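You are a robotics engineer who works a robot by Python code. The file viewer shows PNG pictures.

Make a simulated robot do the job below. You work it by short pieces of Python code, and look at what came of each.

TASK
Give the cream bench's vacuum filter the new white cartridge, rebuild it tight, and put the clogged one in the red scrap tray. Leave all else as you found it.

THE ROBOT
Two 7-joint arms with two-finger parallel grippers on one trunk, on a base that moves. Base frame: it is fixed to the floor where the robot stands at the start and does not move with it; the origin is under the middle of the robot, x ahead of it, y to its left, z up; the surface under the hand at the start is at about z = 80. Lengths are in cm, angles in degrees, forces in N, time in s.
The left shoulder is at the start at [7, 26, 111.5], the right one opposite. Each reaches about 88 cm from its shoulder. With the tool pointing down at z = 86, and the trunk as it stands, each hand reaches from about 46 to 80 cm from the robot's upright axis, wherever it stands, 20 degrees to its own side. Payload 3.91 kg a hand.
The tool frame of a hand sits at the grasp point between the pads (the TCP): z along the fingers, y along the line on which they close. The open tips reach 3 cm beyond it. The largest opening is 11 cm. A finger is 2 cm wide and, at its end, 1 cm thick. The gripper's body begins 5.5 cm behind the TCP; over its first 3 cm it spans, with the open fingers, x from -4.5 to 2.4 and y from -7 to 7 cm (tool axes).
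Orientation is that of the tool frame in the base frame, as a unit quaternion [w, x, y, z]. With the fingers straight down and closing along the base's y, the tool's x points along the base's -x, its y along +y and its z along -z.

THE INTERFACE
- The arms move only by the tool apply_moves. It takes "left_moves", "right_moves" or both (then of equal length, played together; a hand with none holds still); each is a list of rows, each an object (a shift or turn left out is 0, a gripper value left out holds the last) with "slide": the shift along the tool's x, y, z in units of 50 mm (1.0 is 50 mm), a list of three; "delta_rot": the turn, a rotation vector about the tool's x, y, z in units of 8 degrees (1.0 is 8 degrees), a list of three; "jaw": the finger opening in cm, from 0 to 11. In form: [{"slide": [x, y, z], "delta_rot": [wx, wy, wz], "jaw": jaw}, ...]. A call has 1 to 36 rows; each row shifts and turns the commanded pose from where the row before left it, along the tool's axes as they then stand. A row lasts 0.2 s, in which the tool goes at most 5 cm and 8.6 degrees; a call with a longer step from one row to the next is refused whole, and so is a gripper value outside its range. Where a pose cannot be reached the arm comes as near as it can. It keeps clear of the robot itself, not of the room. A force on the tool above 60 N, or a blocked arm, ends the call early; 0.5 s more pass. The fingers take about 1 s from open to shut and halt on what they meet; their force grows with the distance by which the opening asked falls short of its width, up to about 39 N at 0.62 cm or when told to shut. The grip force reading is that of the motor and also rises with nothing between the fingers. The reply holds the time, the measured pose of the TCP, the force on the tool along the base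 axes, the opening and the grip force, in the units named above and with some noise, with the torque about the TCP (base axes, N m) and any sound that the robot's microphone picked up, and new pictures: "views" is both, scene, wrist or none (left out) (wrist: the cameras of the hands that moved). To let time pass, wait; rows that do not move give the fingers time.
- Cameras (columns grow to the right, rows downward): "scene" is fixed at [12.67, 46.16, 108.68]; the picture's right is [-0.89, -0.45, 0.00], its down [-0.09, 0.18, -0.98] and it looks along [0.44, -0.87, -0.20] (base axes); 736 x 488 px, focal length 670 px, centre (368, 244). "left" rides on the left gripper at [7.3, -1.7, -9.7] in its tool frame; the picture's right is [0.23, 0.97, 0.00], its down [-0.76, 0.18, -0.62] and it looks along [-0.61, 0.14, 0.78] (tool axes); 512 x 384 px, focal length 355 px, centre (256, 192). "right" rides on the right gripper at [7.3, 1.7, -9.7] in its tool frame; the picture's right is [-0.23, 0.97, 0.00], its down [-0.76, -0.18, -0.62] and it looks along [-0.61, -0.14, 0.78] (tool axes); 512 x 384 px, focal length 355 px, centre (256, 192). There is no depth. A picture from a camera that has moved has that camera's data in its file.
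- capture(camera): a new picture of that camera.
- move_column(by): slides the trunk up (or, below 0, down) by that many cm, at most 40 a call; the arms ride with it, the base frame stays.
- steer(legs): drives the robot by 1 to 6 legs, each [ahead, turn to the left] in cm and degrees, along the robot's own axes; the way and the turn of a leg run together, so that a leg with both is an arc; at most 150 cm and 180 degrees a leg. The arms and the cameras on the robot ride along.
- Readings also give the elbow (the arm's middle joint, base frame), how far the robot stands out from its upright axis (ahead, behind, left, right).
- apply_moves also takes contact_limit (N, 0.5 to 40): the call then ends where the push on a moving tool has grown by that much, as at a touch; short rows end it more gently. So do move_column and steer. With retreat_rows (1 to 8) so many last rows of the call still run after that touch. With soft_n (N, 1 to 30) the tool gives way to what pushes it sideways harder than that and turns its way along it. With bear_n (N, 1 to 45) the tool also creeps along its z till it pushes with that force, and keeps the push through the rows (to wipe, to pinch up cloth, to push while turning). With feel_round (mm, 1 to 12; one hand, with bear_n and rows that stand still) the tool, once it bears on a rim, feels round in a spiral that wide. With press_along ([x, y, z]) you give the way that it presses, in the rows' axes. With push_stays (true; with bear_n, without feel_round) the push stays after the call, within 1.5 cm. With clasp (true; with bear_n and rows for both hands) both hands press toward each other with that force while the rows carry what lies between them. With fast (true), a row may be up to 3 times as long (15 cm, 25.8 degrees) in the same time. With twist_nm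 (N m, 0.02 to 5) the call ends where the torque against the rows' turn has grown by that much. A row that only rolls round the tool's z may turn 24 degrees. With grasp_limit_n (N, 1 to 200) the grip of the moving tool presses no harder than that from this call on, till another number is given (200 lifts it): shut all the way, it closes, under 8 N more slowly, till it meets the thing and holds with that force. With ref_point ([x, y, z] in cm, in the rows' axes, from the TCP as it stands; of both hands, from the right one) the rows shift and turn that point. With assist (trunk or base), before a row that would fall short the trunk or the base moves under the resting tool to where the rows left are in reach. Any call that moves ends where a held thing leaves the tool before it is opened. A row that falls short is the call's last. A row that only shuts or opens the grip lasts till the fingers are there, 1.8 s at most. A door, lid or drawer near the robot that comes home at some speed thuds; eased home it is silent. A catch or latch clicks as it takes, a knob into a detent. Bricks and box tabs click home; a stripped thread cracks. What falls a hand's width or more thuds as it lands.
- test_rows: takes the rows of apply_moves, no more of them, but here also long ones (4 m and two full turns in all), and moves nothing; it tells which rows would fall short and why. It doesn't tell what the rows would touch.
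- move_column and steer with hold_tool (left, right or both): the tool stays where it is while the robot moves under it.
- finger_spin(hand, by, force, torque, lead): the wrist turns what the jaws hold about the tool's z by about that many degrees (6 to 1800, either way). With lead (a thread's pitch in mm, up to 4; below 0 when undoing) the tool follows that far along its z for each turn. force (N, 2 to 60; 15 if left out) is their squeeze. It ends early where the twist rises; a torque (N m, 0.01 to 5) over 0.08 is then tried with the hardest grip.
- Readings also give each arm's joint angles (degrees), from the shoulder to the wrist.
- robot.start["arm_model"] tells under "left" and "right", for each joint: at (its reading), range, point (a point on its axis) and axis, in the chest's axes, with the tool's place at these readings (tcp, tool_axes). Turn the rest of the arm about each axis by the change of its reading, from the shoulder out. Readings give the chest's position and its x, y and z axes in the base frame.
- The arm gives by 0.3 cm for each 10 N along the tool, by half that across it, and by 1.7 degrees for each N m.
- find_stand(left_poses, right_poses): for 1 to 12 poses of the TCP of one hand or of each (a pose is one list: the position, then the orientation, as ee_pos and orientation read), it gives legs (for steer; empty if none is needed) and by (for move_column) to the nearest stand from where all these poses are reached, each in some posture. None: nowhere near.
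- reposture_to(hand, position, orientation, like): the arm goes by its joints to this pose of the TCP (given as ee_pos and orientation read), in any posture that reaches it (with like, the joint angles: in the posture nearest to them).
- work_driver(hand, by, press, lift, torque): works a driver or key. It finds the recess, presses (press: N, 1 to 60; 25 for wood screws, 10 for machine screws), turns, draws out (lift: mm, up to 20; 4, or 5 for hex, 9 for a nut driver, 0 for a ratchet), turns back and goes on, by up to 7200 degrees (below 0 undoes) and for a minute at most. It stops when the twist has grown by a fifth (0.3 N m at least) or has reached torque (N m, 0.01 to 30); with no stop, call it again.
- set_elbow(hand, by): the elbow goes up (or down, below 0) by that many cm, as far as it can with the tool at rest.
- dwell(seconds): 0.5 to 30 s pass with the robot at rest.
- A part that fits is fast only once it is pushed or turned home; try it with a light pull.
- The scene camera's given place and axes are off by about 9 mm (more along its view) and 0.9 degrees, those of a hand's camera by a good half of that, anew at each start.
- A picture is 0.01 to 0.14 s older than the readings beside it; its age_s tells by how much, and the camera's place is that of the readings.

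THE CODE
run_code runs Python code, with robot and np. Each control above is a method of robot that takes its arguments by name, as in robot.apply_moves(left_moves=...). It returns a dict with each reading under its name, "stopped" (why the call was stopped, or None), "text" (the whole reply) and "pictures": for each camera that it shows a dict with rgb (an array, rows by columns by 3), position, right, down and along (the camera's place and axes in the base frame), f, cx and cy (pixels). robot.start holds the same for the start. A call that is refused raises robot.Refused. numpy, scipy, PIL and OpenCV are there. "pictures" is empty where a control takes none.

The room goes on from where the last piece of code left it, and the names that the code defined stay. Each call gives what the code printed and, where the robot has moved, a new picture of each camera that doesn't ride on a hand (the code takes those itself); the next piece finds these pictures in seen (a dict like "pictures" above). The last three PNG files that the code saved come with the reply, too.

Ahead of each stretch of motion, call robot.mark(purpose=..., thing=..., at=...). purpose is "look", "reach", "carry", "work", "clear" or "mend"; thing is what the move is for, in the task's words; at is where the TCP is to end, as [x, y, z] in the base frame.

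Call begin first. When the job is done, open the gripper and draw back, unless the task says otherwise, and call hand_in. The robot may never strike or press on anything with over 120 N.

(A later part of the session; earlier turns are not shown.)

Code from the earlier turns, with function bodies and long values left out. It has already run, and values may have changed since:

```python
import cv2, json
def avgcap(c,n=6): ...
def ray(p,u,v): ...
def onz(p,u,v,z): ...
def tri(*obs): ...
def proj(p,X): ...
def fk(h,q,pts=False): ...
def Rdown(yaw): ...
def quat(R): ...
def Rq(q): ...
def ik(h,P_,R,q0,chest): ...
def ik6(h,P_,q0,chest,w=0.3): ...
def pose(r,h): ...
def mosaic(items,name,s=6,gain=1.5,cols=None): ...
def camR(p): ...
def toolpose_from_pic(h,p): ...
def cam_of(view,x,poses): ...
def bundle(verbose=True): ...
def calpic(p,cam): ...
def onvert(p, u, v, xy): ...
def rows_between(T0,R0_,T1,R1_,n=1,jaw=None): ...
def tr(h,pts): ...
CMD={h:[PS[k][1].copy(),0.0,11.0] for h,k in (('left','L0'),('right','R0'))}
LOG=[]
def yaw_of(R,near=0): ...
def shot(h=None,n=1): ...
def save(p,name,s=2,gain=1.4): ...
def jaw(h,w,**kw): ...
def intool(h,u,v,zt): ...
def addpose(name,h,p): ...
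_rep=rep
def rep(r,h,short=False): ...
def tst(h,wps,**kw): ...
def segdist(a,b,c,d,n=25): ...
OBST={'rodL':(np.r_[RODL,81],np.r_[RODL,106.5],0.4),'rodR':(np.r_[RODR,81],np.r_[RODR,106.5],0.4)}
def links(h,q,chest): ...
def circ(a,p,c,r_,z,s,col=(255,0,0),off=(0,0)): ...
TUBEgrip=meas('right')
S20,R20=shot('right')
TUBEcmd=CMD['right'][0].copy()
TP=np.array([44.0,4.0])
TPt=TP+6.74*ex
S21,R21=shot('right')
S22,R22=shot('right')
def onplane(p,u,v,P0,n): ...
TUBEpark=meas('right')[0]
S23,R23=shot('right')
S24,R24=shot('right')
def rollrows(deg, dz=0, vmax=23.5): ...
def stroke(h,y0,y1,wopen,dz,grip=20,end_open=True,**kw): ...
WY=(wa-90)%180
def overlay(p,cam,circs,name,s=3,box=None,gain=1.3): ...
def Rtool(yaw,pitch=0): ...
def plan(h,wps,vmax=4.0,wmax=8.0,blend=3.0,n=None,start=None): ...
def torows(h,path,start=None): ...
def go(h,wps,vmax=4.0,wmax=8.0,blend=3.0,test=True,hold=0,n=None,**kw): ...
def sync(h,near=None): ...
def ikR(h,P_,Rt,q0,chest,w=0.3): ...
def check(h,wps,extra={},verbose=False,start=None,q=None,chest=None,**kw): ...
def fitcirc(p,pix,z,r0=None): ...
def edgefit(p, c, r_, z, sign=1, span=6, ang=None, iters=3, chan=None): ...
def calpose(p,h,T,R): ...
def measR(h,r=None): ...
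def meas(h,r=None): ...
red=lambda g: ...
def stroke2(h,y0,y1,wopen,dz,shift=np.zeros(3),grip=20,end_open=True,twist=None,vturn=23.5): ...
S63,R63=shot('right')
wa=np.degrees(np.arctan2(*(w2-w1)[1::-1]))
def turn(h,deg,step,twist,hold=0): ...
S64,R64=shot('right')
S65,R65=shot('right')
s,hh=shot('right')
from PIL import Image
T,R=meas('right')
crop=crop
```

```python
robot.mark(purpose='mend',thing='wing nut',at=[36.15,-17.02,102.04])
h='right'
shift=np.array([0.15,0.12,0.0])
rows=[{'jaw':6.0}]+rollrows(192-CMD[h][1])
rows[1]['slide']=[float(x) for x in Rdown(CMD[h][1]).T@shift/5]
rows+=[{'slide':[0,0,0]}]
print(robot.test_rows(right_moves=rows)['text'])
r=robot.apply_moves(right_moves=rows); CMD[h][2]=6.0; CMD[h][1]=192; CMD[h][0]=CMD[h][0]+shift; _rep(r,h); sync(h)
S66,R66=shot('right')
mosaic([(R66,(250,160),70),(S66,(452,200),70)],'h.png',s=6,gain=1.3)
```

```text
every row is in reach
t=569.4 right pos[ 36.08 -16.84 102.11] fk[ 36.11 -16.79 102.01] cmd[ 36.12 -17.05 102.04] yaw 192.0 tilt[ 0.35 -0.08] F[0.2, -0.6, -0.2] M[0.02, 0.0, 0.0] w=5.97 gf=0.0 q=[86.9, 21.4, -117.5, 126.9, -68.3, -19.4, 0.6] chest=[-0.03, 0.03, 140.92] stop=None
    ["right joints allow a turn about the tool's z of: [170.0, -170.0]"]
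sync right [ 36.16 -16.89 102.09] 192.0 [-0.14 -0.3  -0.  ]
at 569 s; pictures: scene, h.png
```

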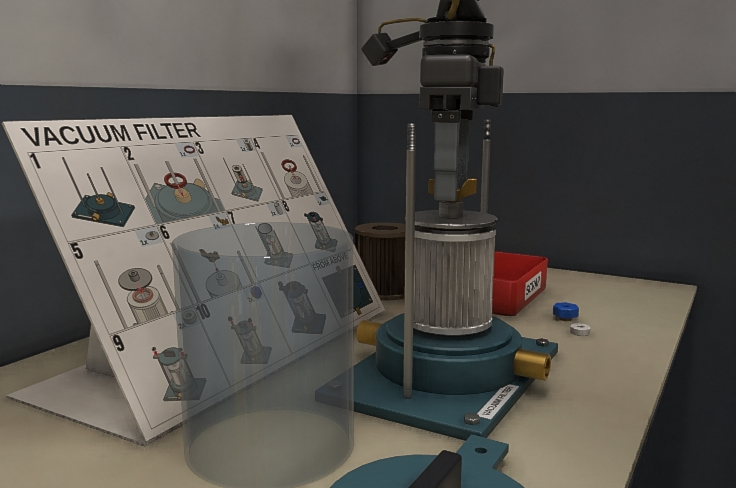

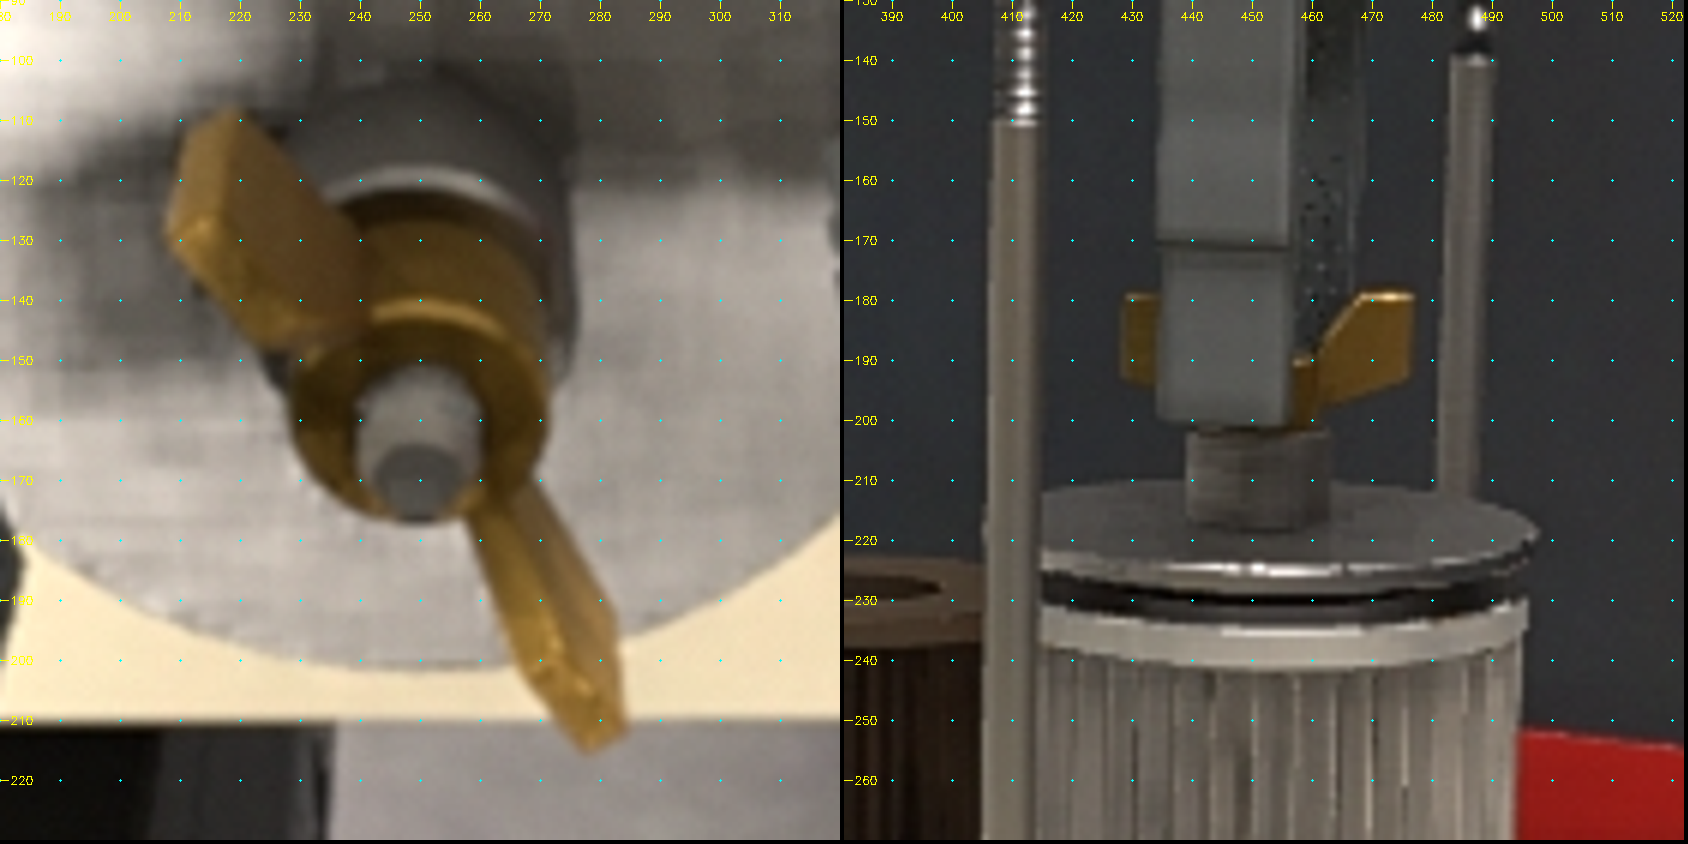

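```python
c=intool('right',249.5,170,1.6); print(c)
robot.mark(purpose='work',thing='wing nut',at=[36.15,-17.02,102.04])
rows=[{'slide':[c[0]/5,c[1]/5,0.01],'jaw':3.0},{'jaw':0.0}]
rows+=[{'slide':[0,0,0.125*2.5/360/5],'delta_rot':[0,0,2.5/8]} for i in range(32)]
r=robot.apply_moves(right_moves=rows,twist_nm=0.7,grasp_limit_n=200); CMD[h][2]=0; _rep(r,h); sync(h,150)
S67,R67=shot('right')
mosaic([(R67,(250,160),70),(S67,(452,200),70)],'h.png',s=6,gain=1.3)
```

```text
[-0.04  0.14  1.6 ]
t=577.9 right pos[ 36.13 -16.93 101.97] fk[ 36.13 -16.97 101.89] cmd[ 36.16 -16.89 102.09] yaw 144.7 tilt[-0.07 -0.22] F[0.4, -0.1, 0.7] M[-0.05, 0.07, 0.17] w=1.68 gf=39.5 q=[85.4, 22.2, -116.1, 126.3, -69.5, -19.6, 46.8] chest=[-0.01, -0.02, 141.18] stop=stopped in row 22 (right hand): the torque grew by the amount asked; the commanded pose is now the measured one
    ["right joints allow a turn about the tool's z of: [120.0, -220.0]", 'stopped in row 22 (right hand): the torque grew by the amount asked; the commanded pose is now the measured one']
sync right [ 36.18 -17.   101.95] 144.7 [-0.14  0.02 -0.  ]
at 578 s; pictures: scene, h.png
```

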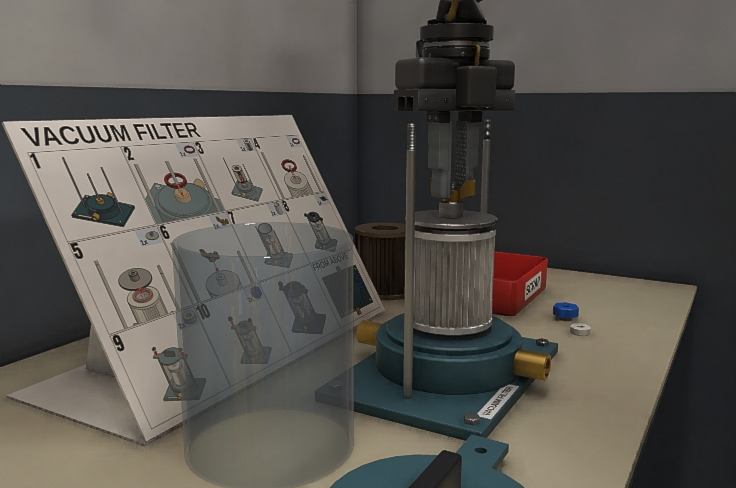

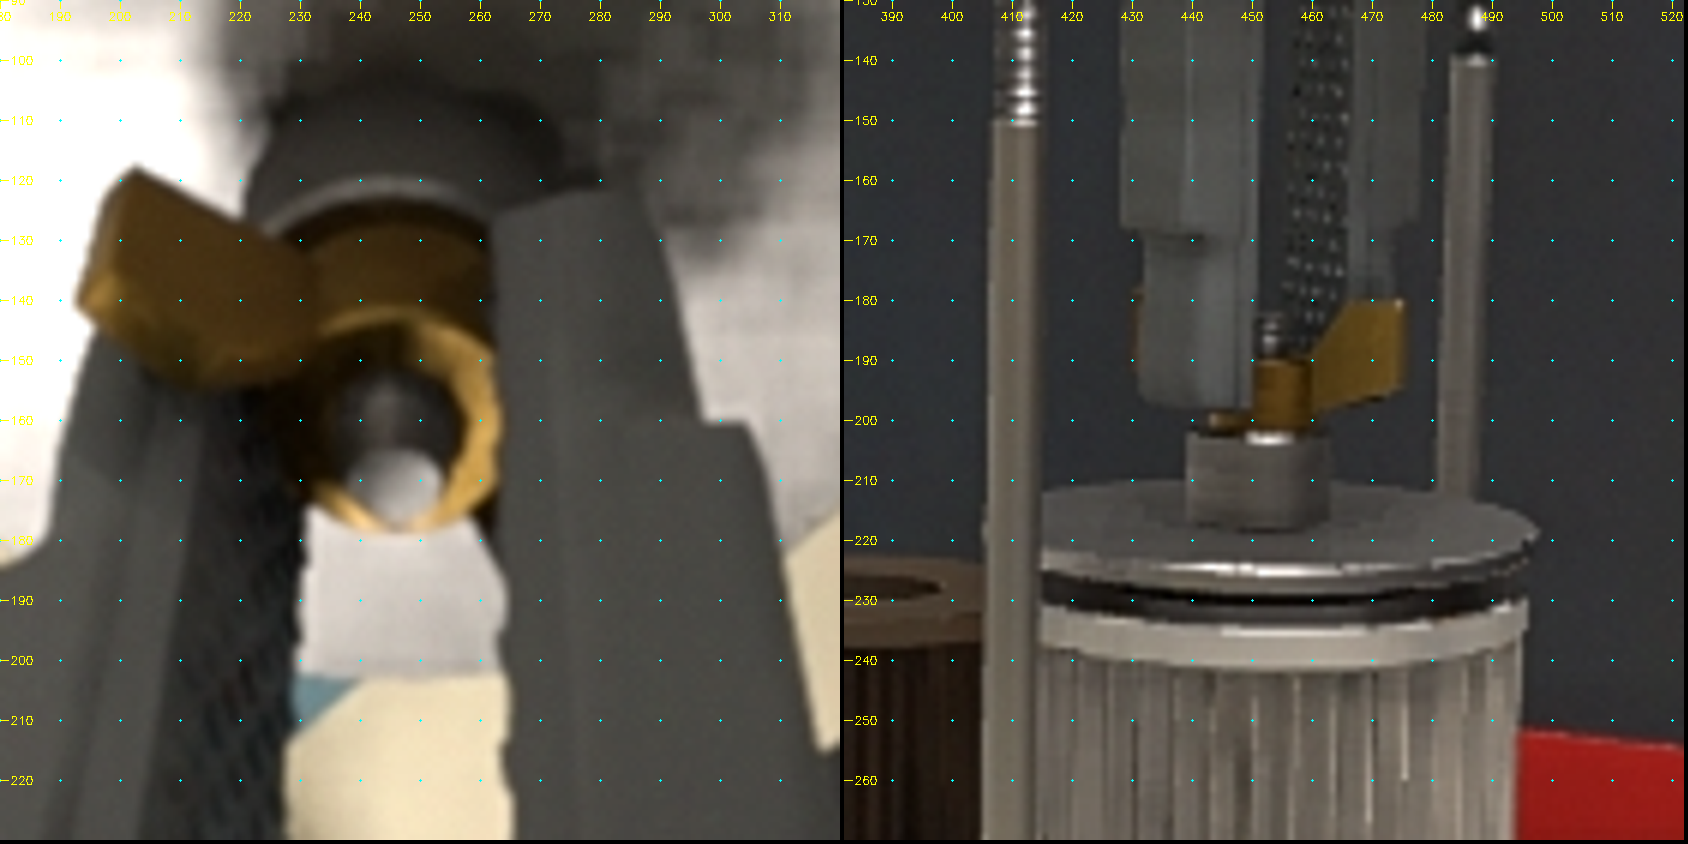

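```python
def wingdir(u,v,cu,cv,yaw):
    a=intool('right',u,v,1.3); c=intool('right',cu,cv,1.55)
    d=Rdown(yaw)@(a-c); return np.degrees(np.arctan2(d[1],d[0]))%180, np.linalg.norm(d[:2])
print('now',wingdir(195.5,138,246,171,144.7))
print('before',wingdir(212,128,249.5,170,192))
print('R64',wingdir(307,163,245.5,170,100),wingdir(187.5,187,245.5,170,100))
```

```text
now (np.float64(178.3388615857818), np.float64(2.3393125300852193))
before (np.float64(31.25775568021876), np.float64(2.295733655341451))
R64 (np.float64(8.209246446323107), np.float64(2.32033319476691)) (np.float64(11.626518911533129), np.float64(2.32886250910145))
at 578 s; pictures: none, as the robot has not moved
```

```python
print(TUBEpark,TUBEgrip,TUBEcmd,TP,TPt,OBST)
sN=shot()
a=np.hstack([S22['rgb'][200:488,150:400],S24['rgb'][200:488,150:400],sN['rgb'][200:488,150:400]])
Image.fromarray(np.clip(a*1.5,0,255).astype(np.uint8)).resize((1875,720),Image.BICUBIC).save('s.png')
a=np.hstack([R20['rgb'],R21['rgb'],R22['rgb']])
Image.fromarray(a).resize((1920,480),Image.BICUBIC).save('h.png')
```

```text
[50.63  3.66 96.68] (array([ 42.93, -17.34, 101.31]), array([[ 0.04,  1.  ,  0.  ],
       [ 1.  , -0.04, -0.  ],
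       [-0.  ,  0.  , -1.  ]])) [ 43.06 -17.26 101.47] [44.  4.] [50.74  3.75] {'rodL': (array([36.55, -7.68, 81.  ]), array([ 36.55,  -7.68, 106.5 ]), 0.4), 'rodR': (array([ 35.88, -26.46,  81.  ]), array([ 35.88, -26.46, 106.5 ]), 0.4), 'tube': (array([44.,  4., 80.]), array([44.,  4., 98.]), 7.0), 'cart': (array([ 36.17, -17.02,  86.  ]), array([ 36.17, -17.02,  92.  ]), 4.5)}
at 578 s; pictures: s.png, h.png
```

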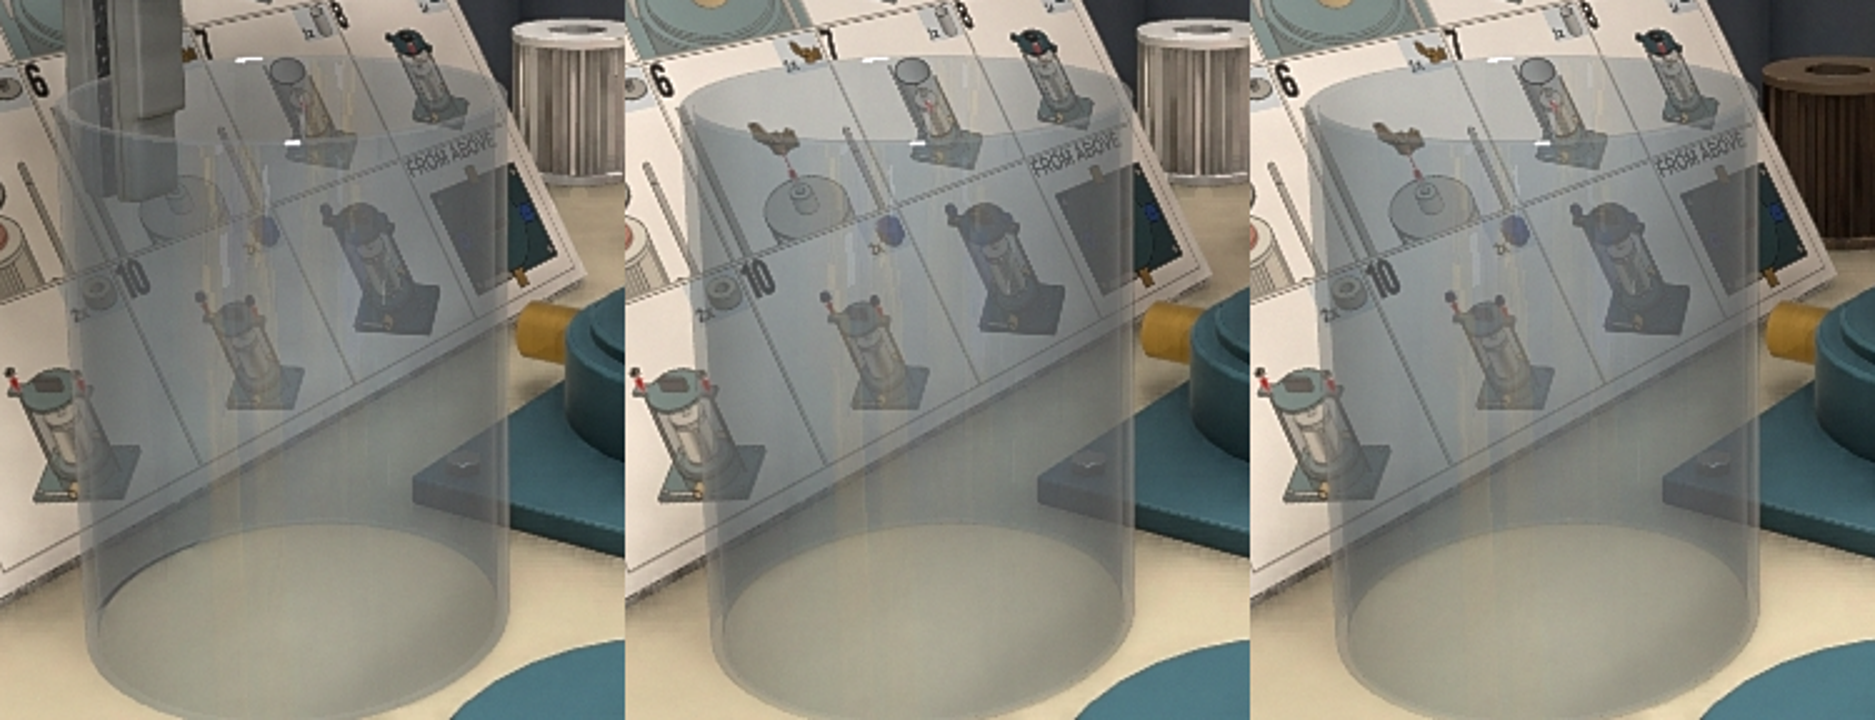

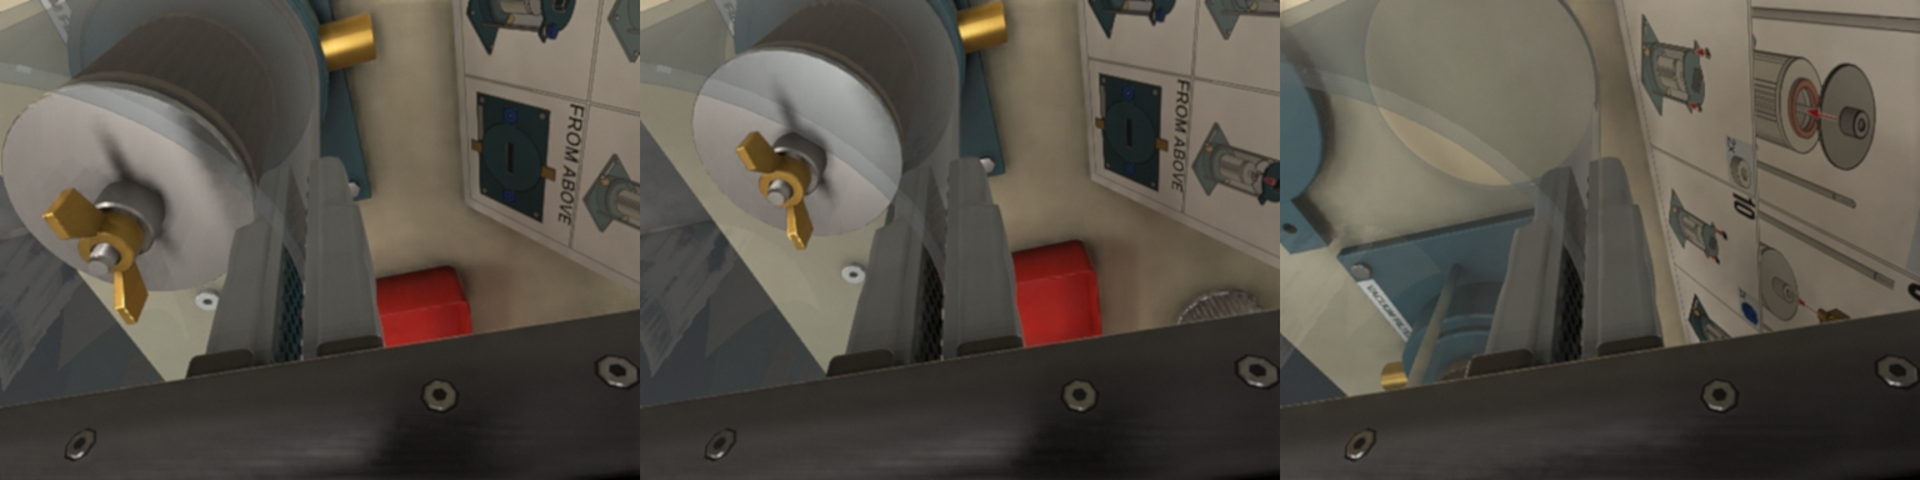

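```python
h='right'
wps=[([36.18,-17.0,111.5],144.7+10,2.6),([50.63,3.66,111.0],267.9,2.6),([50.63,3.66,96.68],267.9,2.6)]
check(h,wps,blend=4)
robot.mark(purpose='clear',thing='wing nut',at=[36.18,-17.0,111.5])
jaw(h,2.6)
S68,R68=shot('right')
robot.mark(purpose='reach',thing='clear tube',at=[50.63,3.66,96.68])
r=go(h,[([36.18,-17.0,105.5],144.7,2.6),([36.18,-17.0,112.5],165,2.6),([50.63,3.66,112.0],267.9,2.6),([50.63,3.66,101.6],267.9,2.6)],blend=[2,4,5])
S69,R69=shot('right')
Image.fromarray(R69['rgb']).resize((1024,768),Image.BICUBIC).save('h.png')
mosaic([(S69,(452,200),50),(S69,(190,235),50)],'s.png',s=7,gain=1.5)
```

```text
elbow y min -36.8 joint margin 10 err 0.0 end q [  79.  -11. -113.   63.  -66.   -1. -102.] {('neck', 'tube'): (2.2, [51.0, 4.0, 97.0]), ('body', 'rodL'): (3.3, [36.0, -17.0, 103.0]), ('body', 'rodR'): (4.6, [36.0, -17.0, 103.0]), ('body', 'tube'): (-3.1, [51.0, 4.0, 97.0]), ('cam', 'tube'): (4.3, [51.0, 4.0, 97.0])}
t=578.5 right pos[ 36.18 -16.91 101.96] fk[ 36.15 -16.96 101.89] cmd[ 36.18 -17.   101.95] yaw 144.5 tilt[-0.03 -0.11] F[-1.0, -0.9, 0.3] M[-0.02, -0.01, -0.01] w=2.65 gf=0.1 q=[85.4, 22.2, -116.1, 126.3, -69.5, -19.6, 46.9] chest=[0.02, -0.01, 141.18] stop=None
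    ['left_mean force: [-0.14, -0.08, -0.3]', 'right_mean force: [-0.51, -0.12, 0.15]', "right joints allow a turn about the tool's z of: [120.0, -220.0]"]
    elbow [43.01, -37.8, 137.27] out [50.1, 28.4, 52.7, 45.0]
t=582.9 right pos[ 50.71   3.67 101.33] fk[ 50.74   3.65 101.35] cmd[ 50.63   3.66 101.6 ] yaw 268.1 tilt[ 0.08 -0.24] F[-0.4, -0.4, -0.9] M[0.01, 0.01, -0.01] w=2.65 gf=0.0 q=[91.8, -12.2, -124.3, 74.0, -56.9, 10.6, -89.0] chest=[0.01, -0.05, 140.49] stop=None
    ["right joints allow a turn about the tool's z of: [270.0, -100.0]"]
    elbow [43.27, -15.48, 140.1] out [56.4, 28.4, 52.5, 32.7]
at 583 s; pictures: scene, h.png, s.png
```

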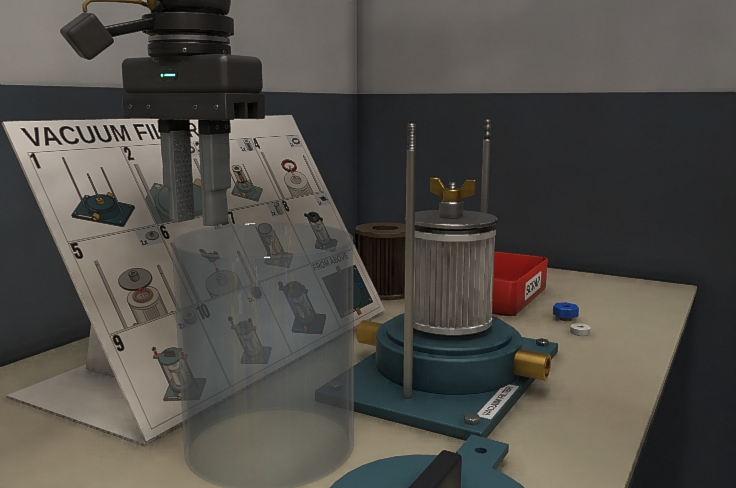

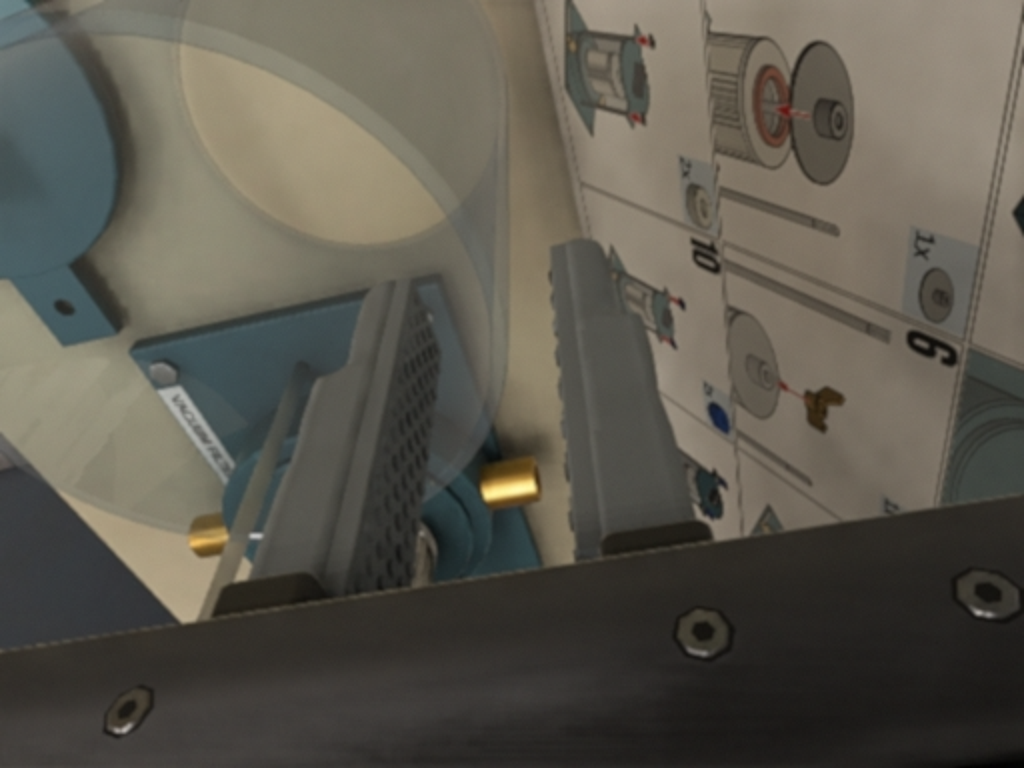

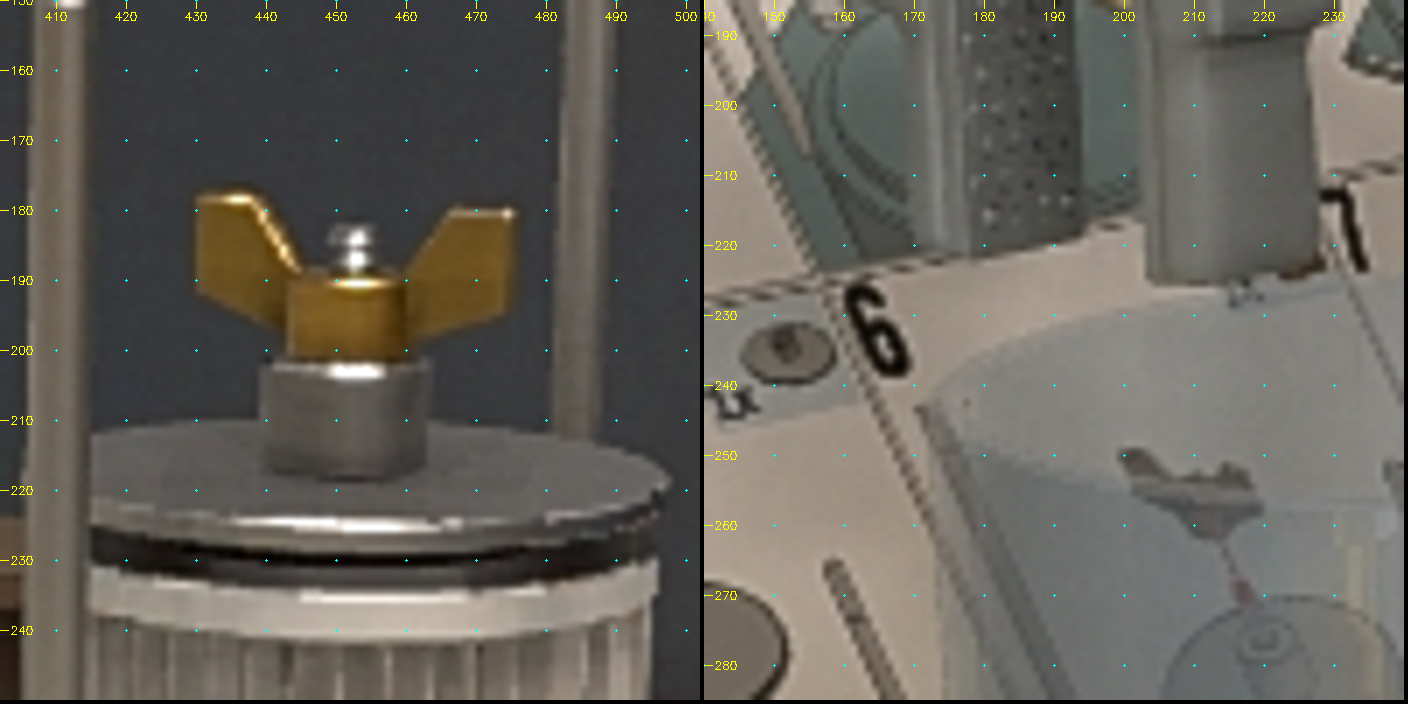

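```python
T,R=meas('right'); R69c=calpose(R69,'right',T,R)
def drawc(p,circs,name,s=3,gain=1.3,box=None):
    a=np.array(Image.fromarray(np.clip(p['rgb']*gain,0,255).astype(np.uint8)).resize((p['rgb'].shape[1]*s,p['rgb'].shape[0]*s),Image.BICUBIC))
    for (cx,cy,z,r_),col in circs:
        for t in np.radians(np.arange(0,360,4)):
            u,v=proj(p,np.array([cx+r_*np.cos(t),cy+r_*np.sin(t),z]))
            if abs(u)<2000 and abs(v)<2000: cv2.circle(a,(int(u*s),int(v*s)),1,col,-1)
    if box: a=a[box[1]*s:box[3]*s,box[0]*s:box[2]*s]
    Image.fromarray(a).save(name)
drawc(R69c,[((43.9,3.9,97.85,7.0),(255,0,0)),((43.9,3.9,97.85,6.5),(255,0,0)),((43.9,3.9,80,7.0),(0,0,255)),((43.9,3.9,80,6.5),(0,0,255))],'h.png',s=4,box=(0,0,320,300))
print(T)
```

```text
[ 50.77   3.62 101.33]
at 583 s; pictures: h.png
```

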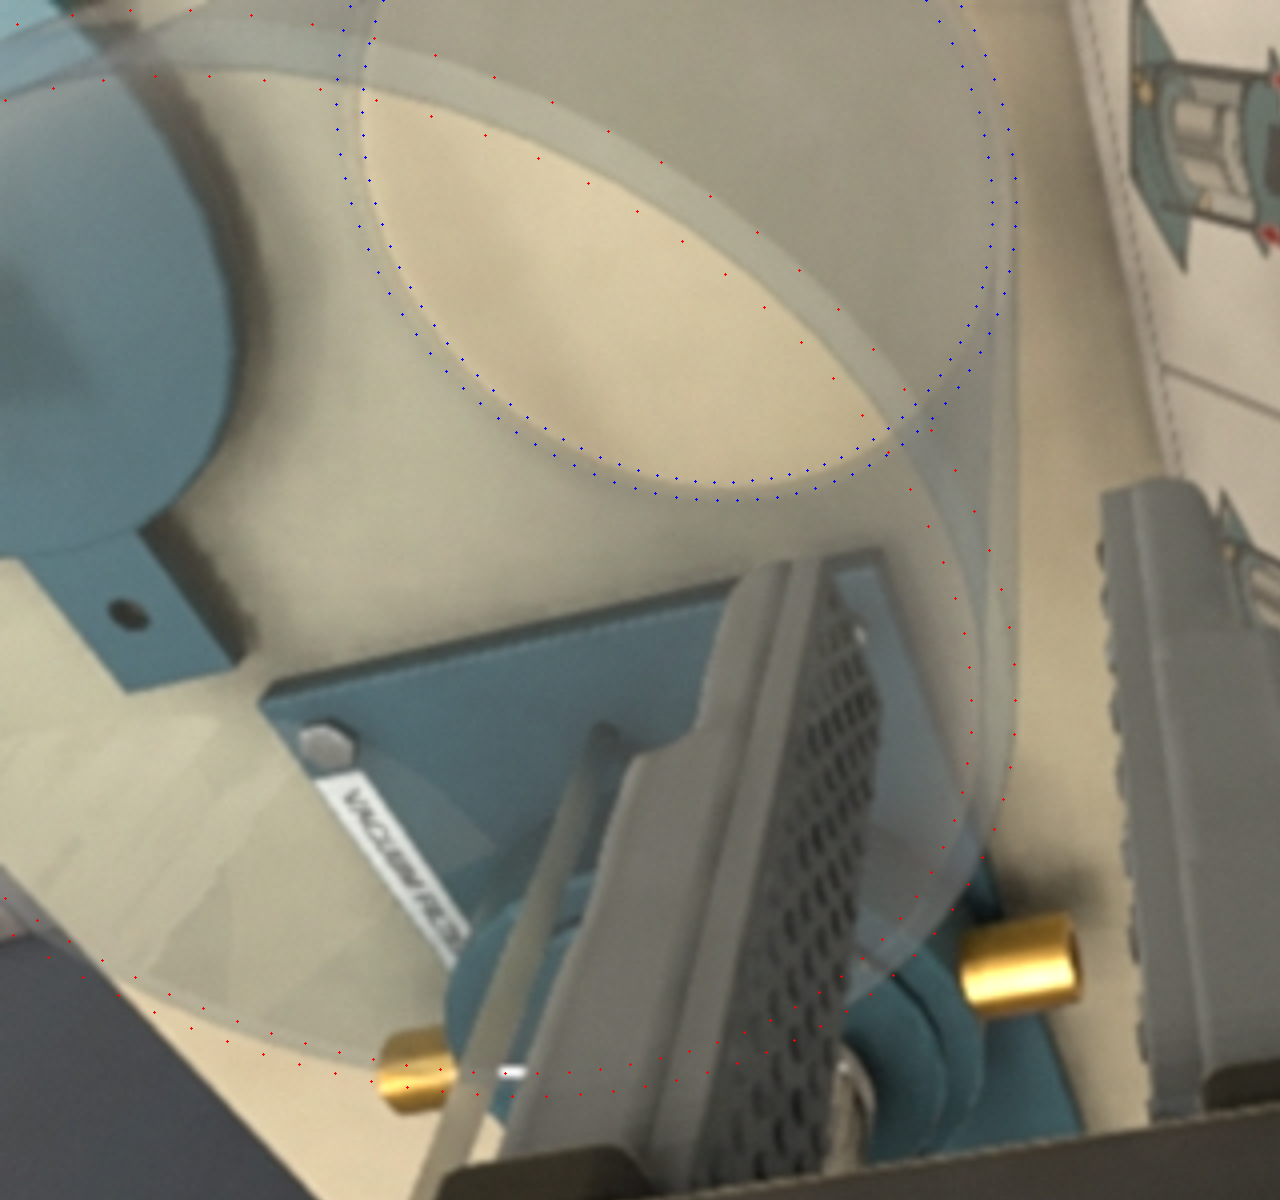

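```python
h='right'
CMD[h][0]=np.array([50.72,3.64,101.36])
r=go(h,[([50.65,3.65,96.68],267.9,2.6)],vmax=2.5)
r=jaw(h,0.0,grasp_limit_n=200)
T0,R0_=meas(h); print(T0)
S70,R70=shot(h)
robot.mark(purpose='carry',thing='clear tube',at=[42.93,-17.34,101.31])
wps=[([50.65,3.65,126.5],267.9,0),([42.93,-17.34,126.5],267.9,0),([42.93,-17.34,122.0],267.9,0)]
check(h,wps,blend=[3,2])
print(tst(h,wps) if 'tst' in globals() else '')
a=np.hstack([R20['rgb'],R70['rgb']])
Image.fromarray(a).resize((1920,720),Image.BICUBIC).save('h.png')
```

```text
t=584.0 right pos[50.61  3.55 96.87] fk[50.65  3.65 96.93] cmd[50.65  3.65 96.68] yaw 268.1 tilt[ 0.08 -0.24] F[-0.2, -0.6, -0.1] M[-0.01, 0.03, 0.01] w=2.65 gf=0.0 q=[85.0, -12.8, -124.5, 67.6, -57.3, 7.3, -93.7] chest=[-0.1, 0.14, 140.65] stop=None
    ["right joints allow a turn about the tool's z of: [280.0, -90.0]"]
    elbow [42.92, -15.2, 135.48] out [56.4, 28.4, 52.5, 32.8]
t=584.8 right pos[50.63  3.58 96.83] fk[50.59  3.73 96.87] cmd[50.65  3.65 96.68] yaw 267.7 tilt[ 0.08 -0.24] F[-0.8, 0.1, 1.6] M[-0.16, 0.0, -0.08] w=0.44 gf=38.9 q=[84.9, -12.9, -124.5, 67.4, -57.3, 7.5, -93.8] chest=[-0.09, 0.14, 140.65] stop=None
    ['left_mean force: [-0.1, 0.21, -0.25]', 'right_mean force: [-0.21, 0.17, 0.29]', "right joints allow a turn about the tool's z of: [280.0, -90.0]"]
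    elbow [42.92, -15.2, 135.48] out [56.4, 28.4, 52.6, 32.8]
[50.68  3.62 96.86]
elbow y min -39.0 joint margin 13 err 0.0 end q [ 121.   24. -117.  126.  -63.   15.  -80.] {('neck', 'tube'): (3.4, [51.0, 4.0, 98.0]), ('body', 'tube'): (-1.9, [51.0, 4.0, 98.0])}
every row is in reach
at 585 s; pictures: scene, h.png
```

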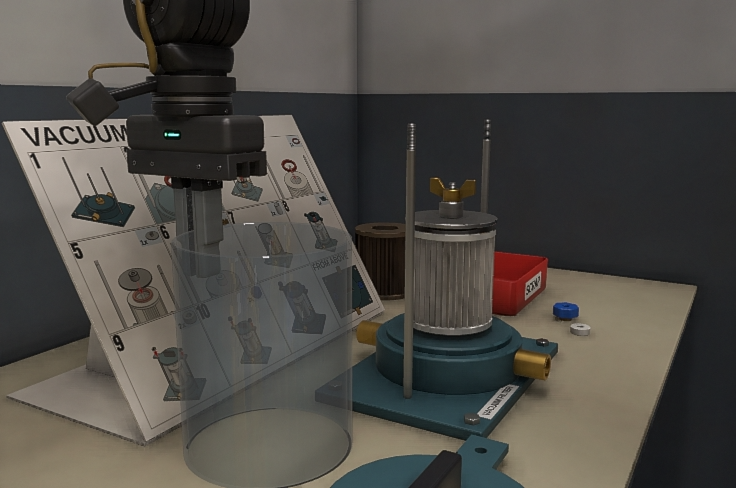

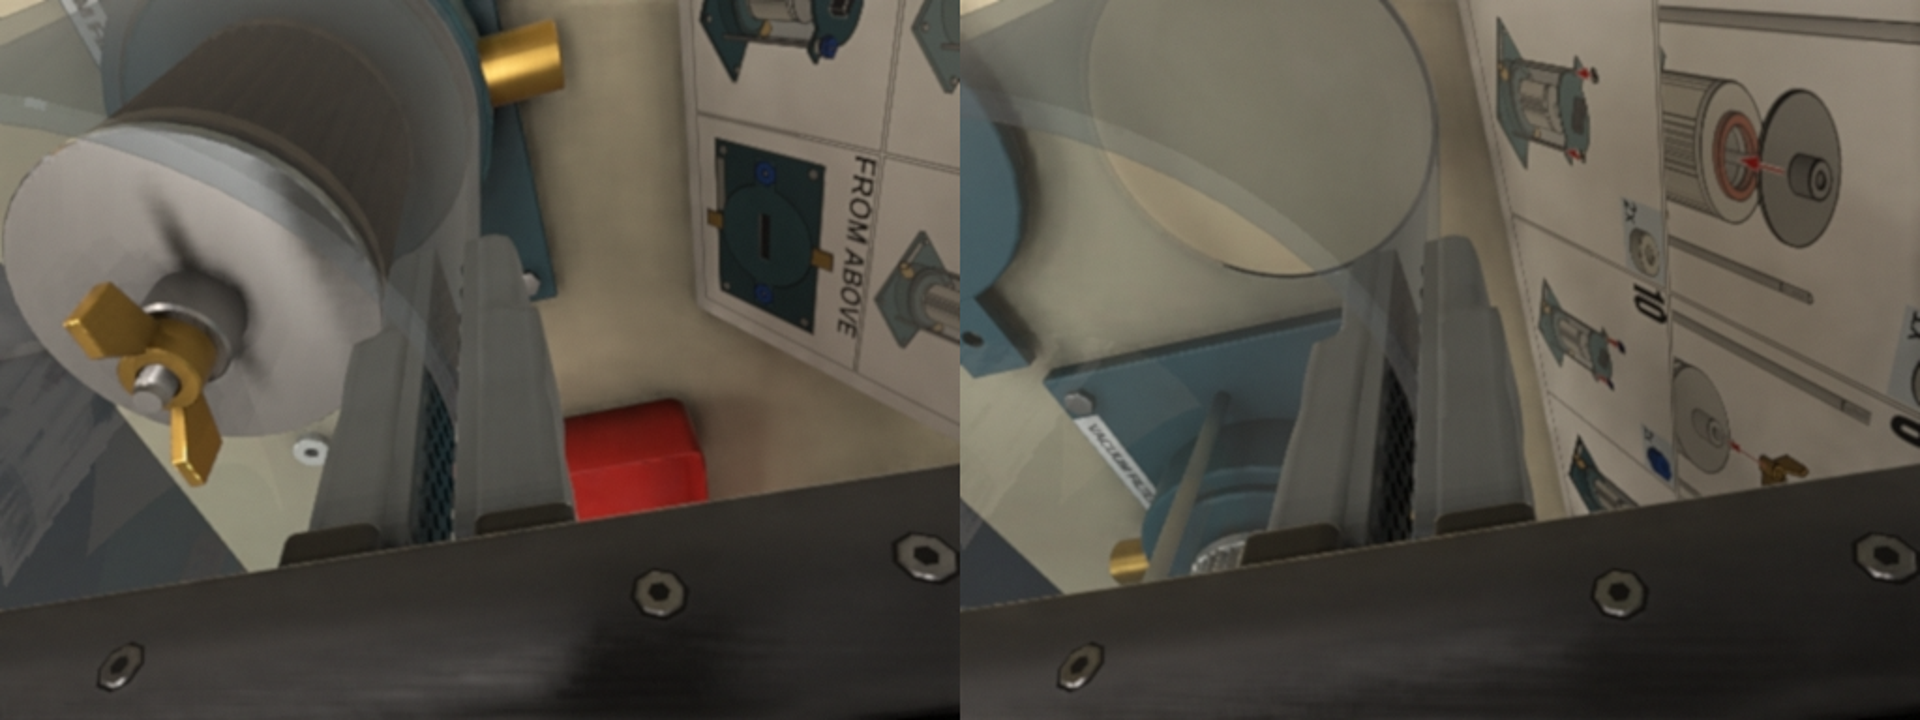

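```python
h='right'
CMD[h][0]=np.array([50.65,3.65,96.85])
r=go(h,[([50.65,3.65,127.5],267.9,0),([42.93,-17.3,127.5],267.9,0),([42.93,-17.3,124.3],267.9,0)],blend=[4,2],vmax=3.5)
S71,R71=shot(h)
T,R=meas(h); print(T)
R71c=calpose(R71,h,T,R)
drawc(R71c,[((36.17,-17.02,T[2]-16.85,7.0),(0,0,255)),((36.17,-17.02,T[2]-16.85,6.5),(0,0,255))],'h.png',s=3)
```

```text
t=588.9 right pos[ 42.89 -17.13 124.33] fk[ 42.72 -17.09 124.28] cmd[ 42.93 -17.3  124.3 ] yaw 267.9 tilt[ 0.24 -0.25] F[0.0, 0.1, -3.2] M[0.01, -0.2, 0.0] w=0.44 gf=39.4 q=[121.8, 25.1, -112.5, 125.9, -66.9, 18.2, -79.0] chest=[-0.05, 0.13, 140.7] stop=None
    ["right joints allow a turn about the tool's z of: [250.0, -90.0]"]
    elbow [37.74, -39.56, 158.49] out [48.5, 28.4, 52.6, 46.7]
[ 42.84 -17.18 124.29]
at 589 s; pictures: scene, h.png
```

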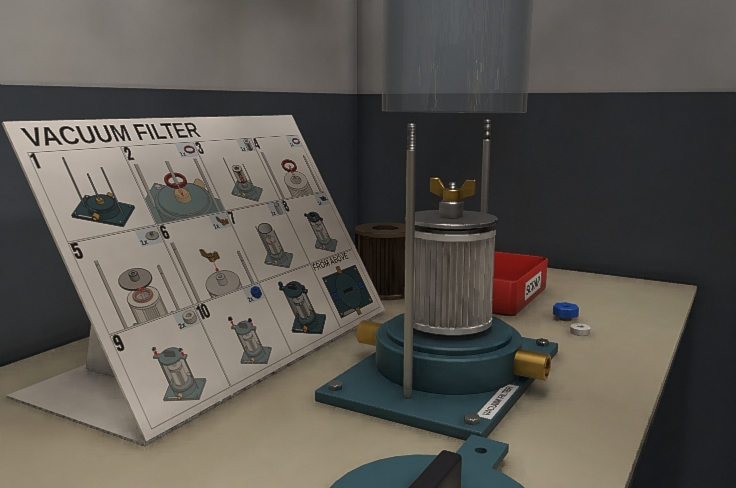

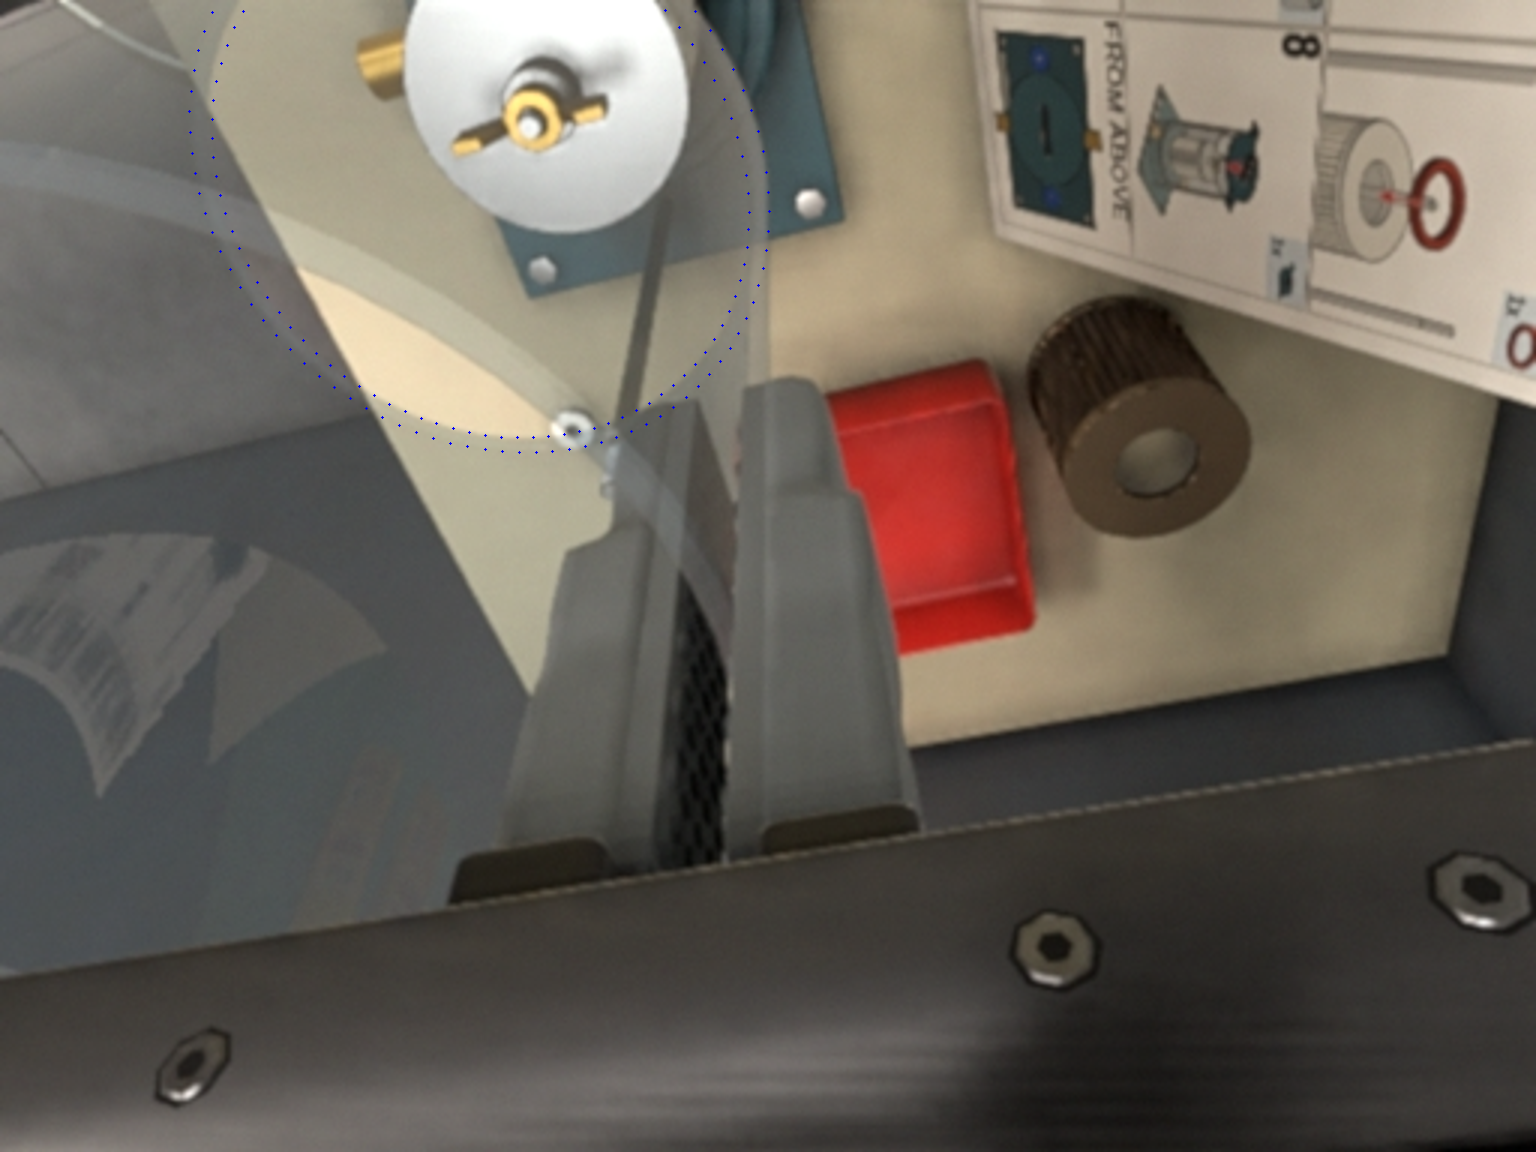

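```python
h='right'
r=go(h,[([42.93,-17.33,103.2],267.9,0)],vmax=3.0)
S72,R72=shot(h)
T,R=meas(h); print(T)
R72c=calpose(R72,h,T,R)
drawc(R72c,[((36.17,-17.02,T[2]-16.85,7.0),(0,0,255)),((36.17,-17.02,T[2]-16.85,6.5),(0,0,255))],'h.png',s=5,box=(0,0,300,200),gain=1.8)
mosaic([(S20,(447,335),75),(S72,(447,335),75)],'s.png',s=6,gain=2)
```

```text
t=591.5 right pos[ 42.9  -17.21 103.12] fk[ 42.82 -17.26 103.19] cmd[ 42.93 -17.33 103.2 ] yaw 267.9 tilt[ 0.24 -0.09] F[-0.6, 0.5, -4.2] M[0.0, -0.25, 0.0] w=0.44 gf=39.2 q=[94.7, 21.0, -123.4, 116.1, -59.3, -9.5, -86.7] chest=[0.07, -0.04, 140.79] stop=None
    ["right joints allow a turn about the tool's z of: [260.0, -90.0]"]
    elbow [43.25, -37.46, 141.98] out [49.5, 28.4, 52.5, 44.6]
[ 42.89 -17.31 103.18]
at 591 s; pictures: scene, h.png, s.png
```

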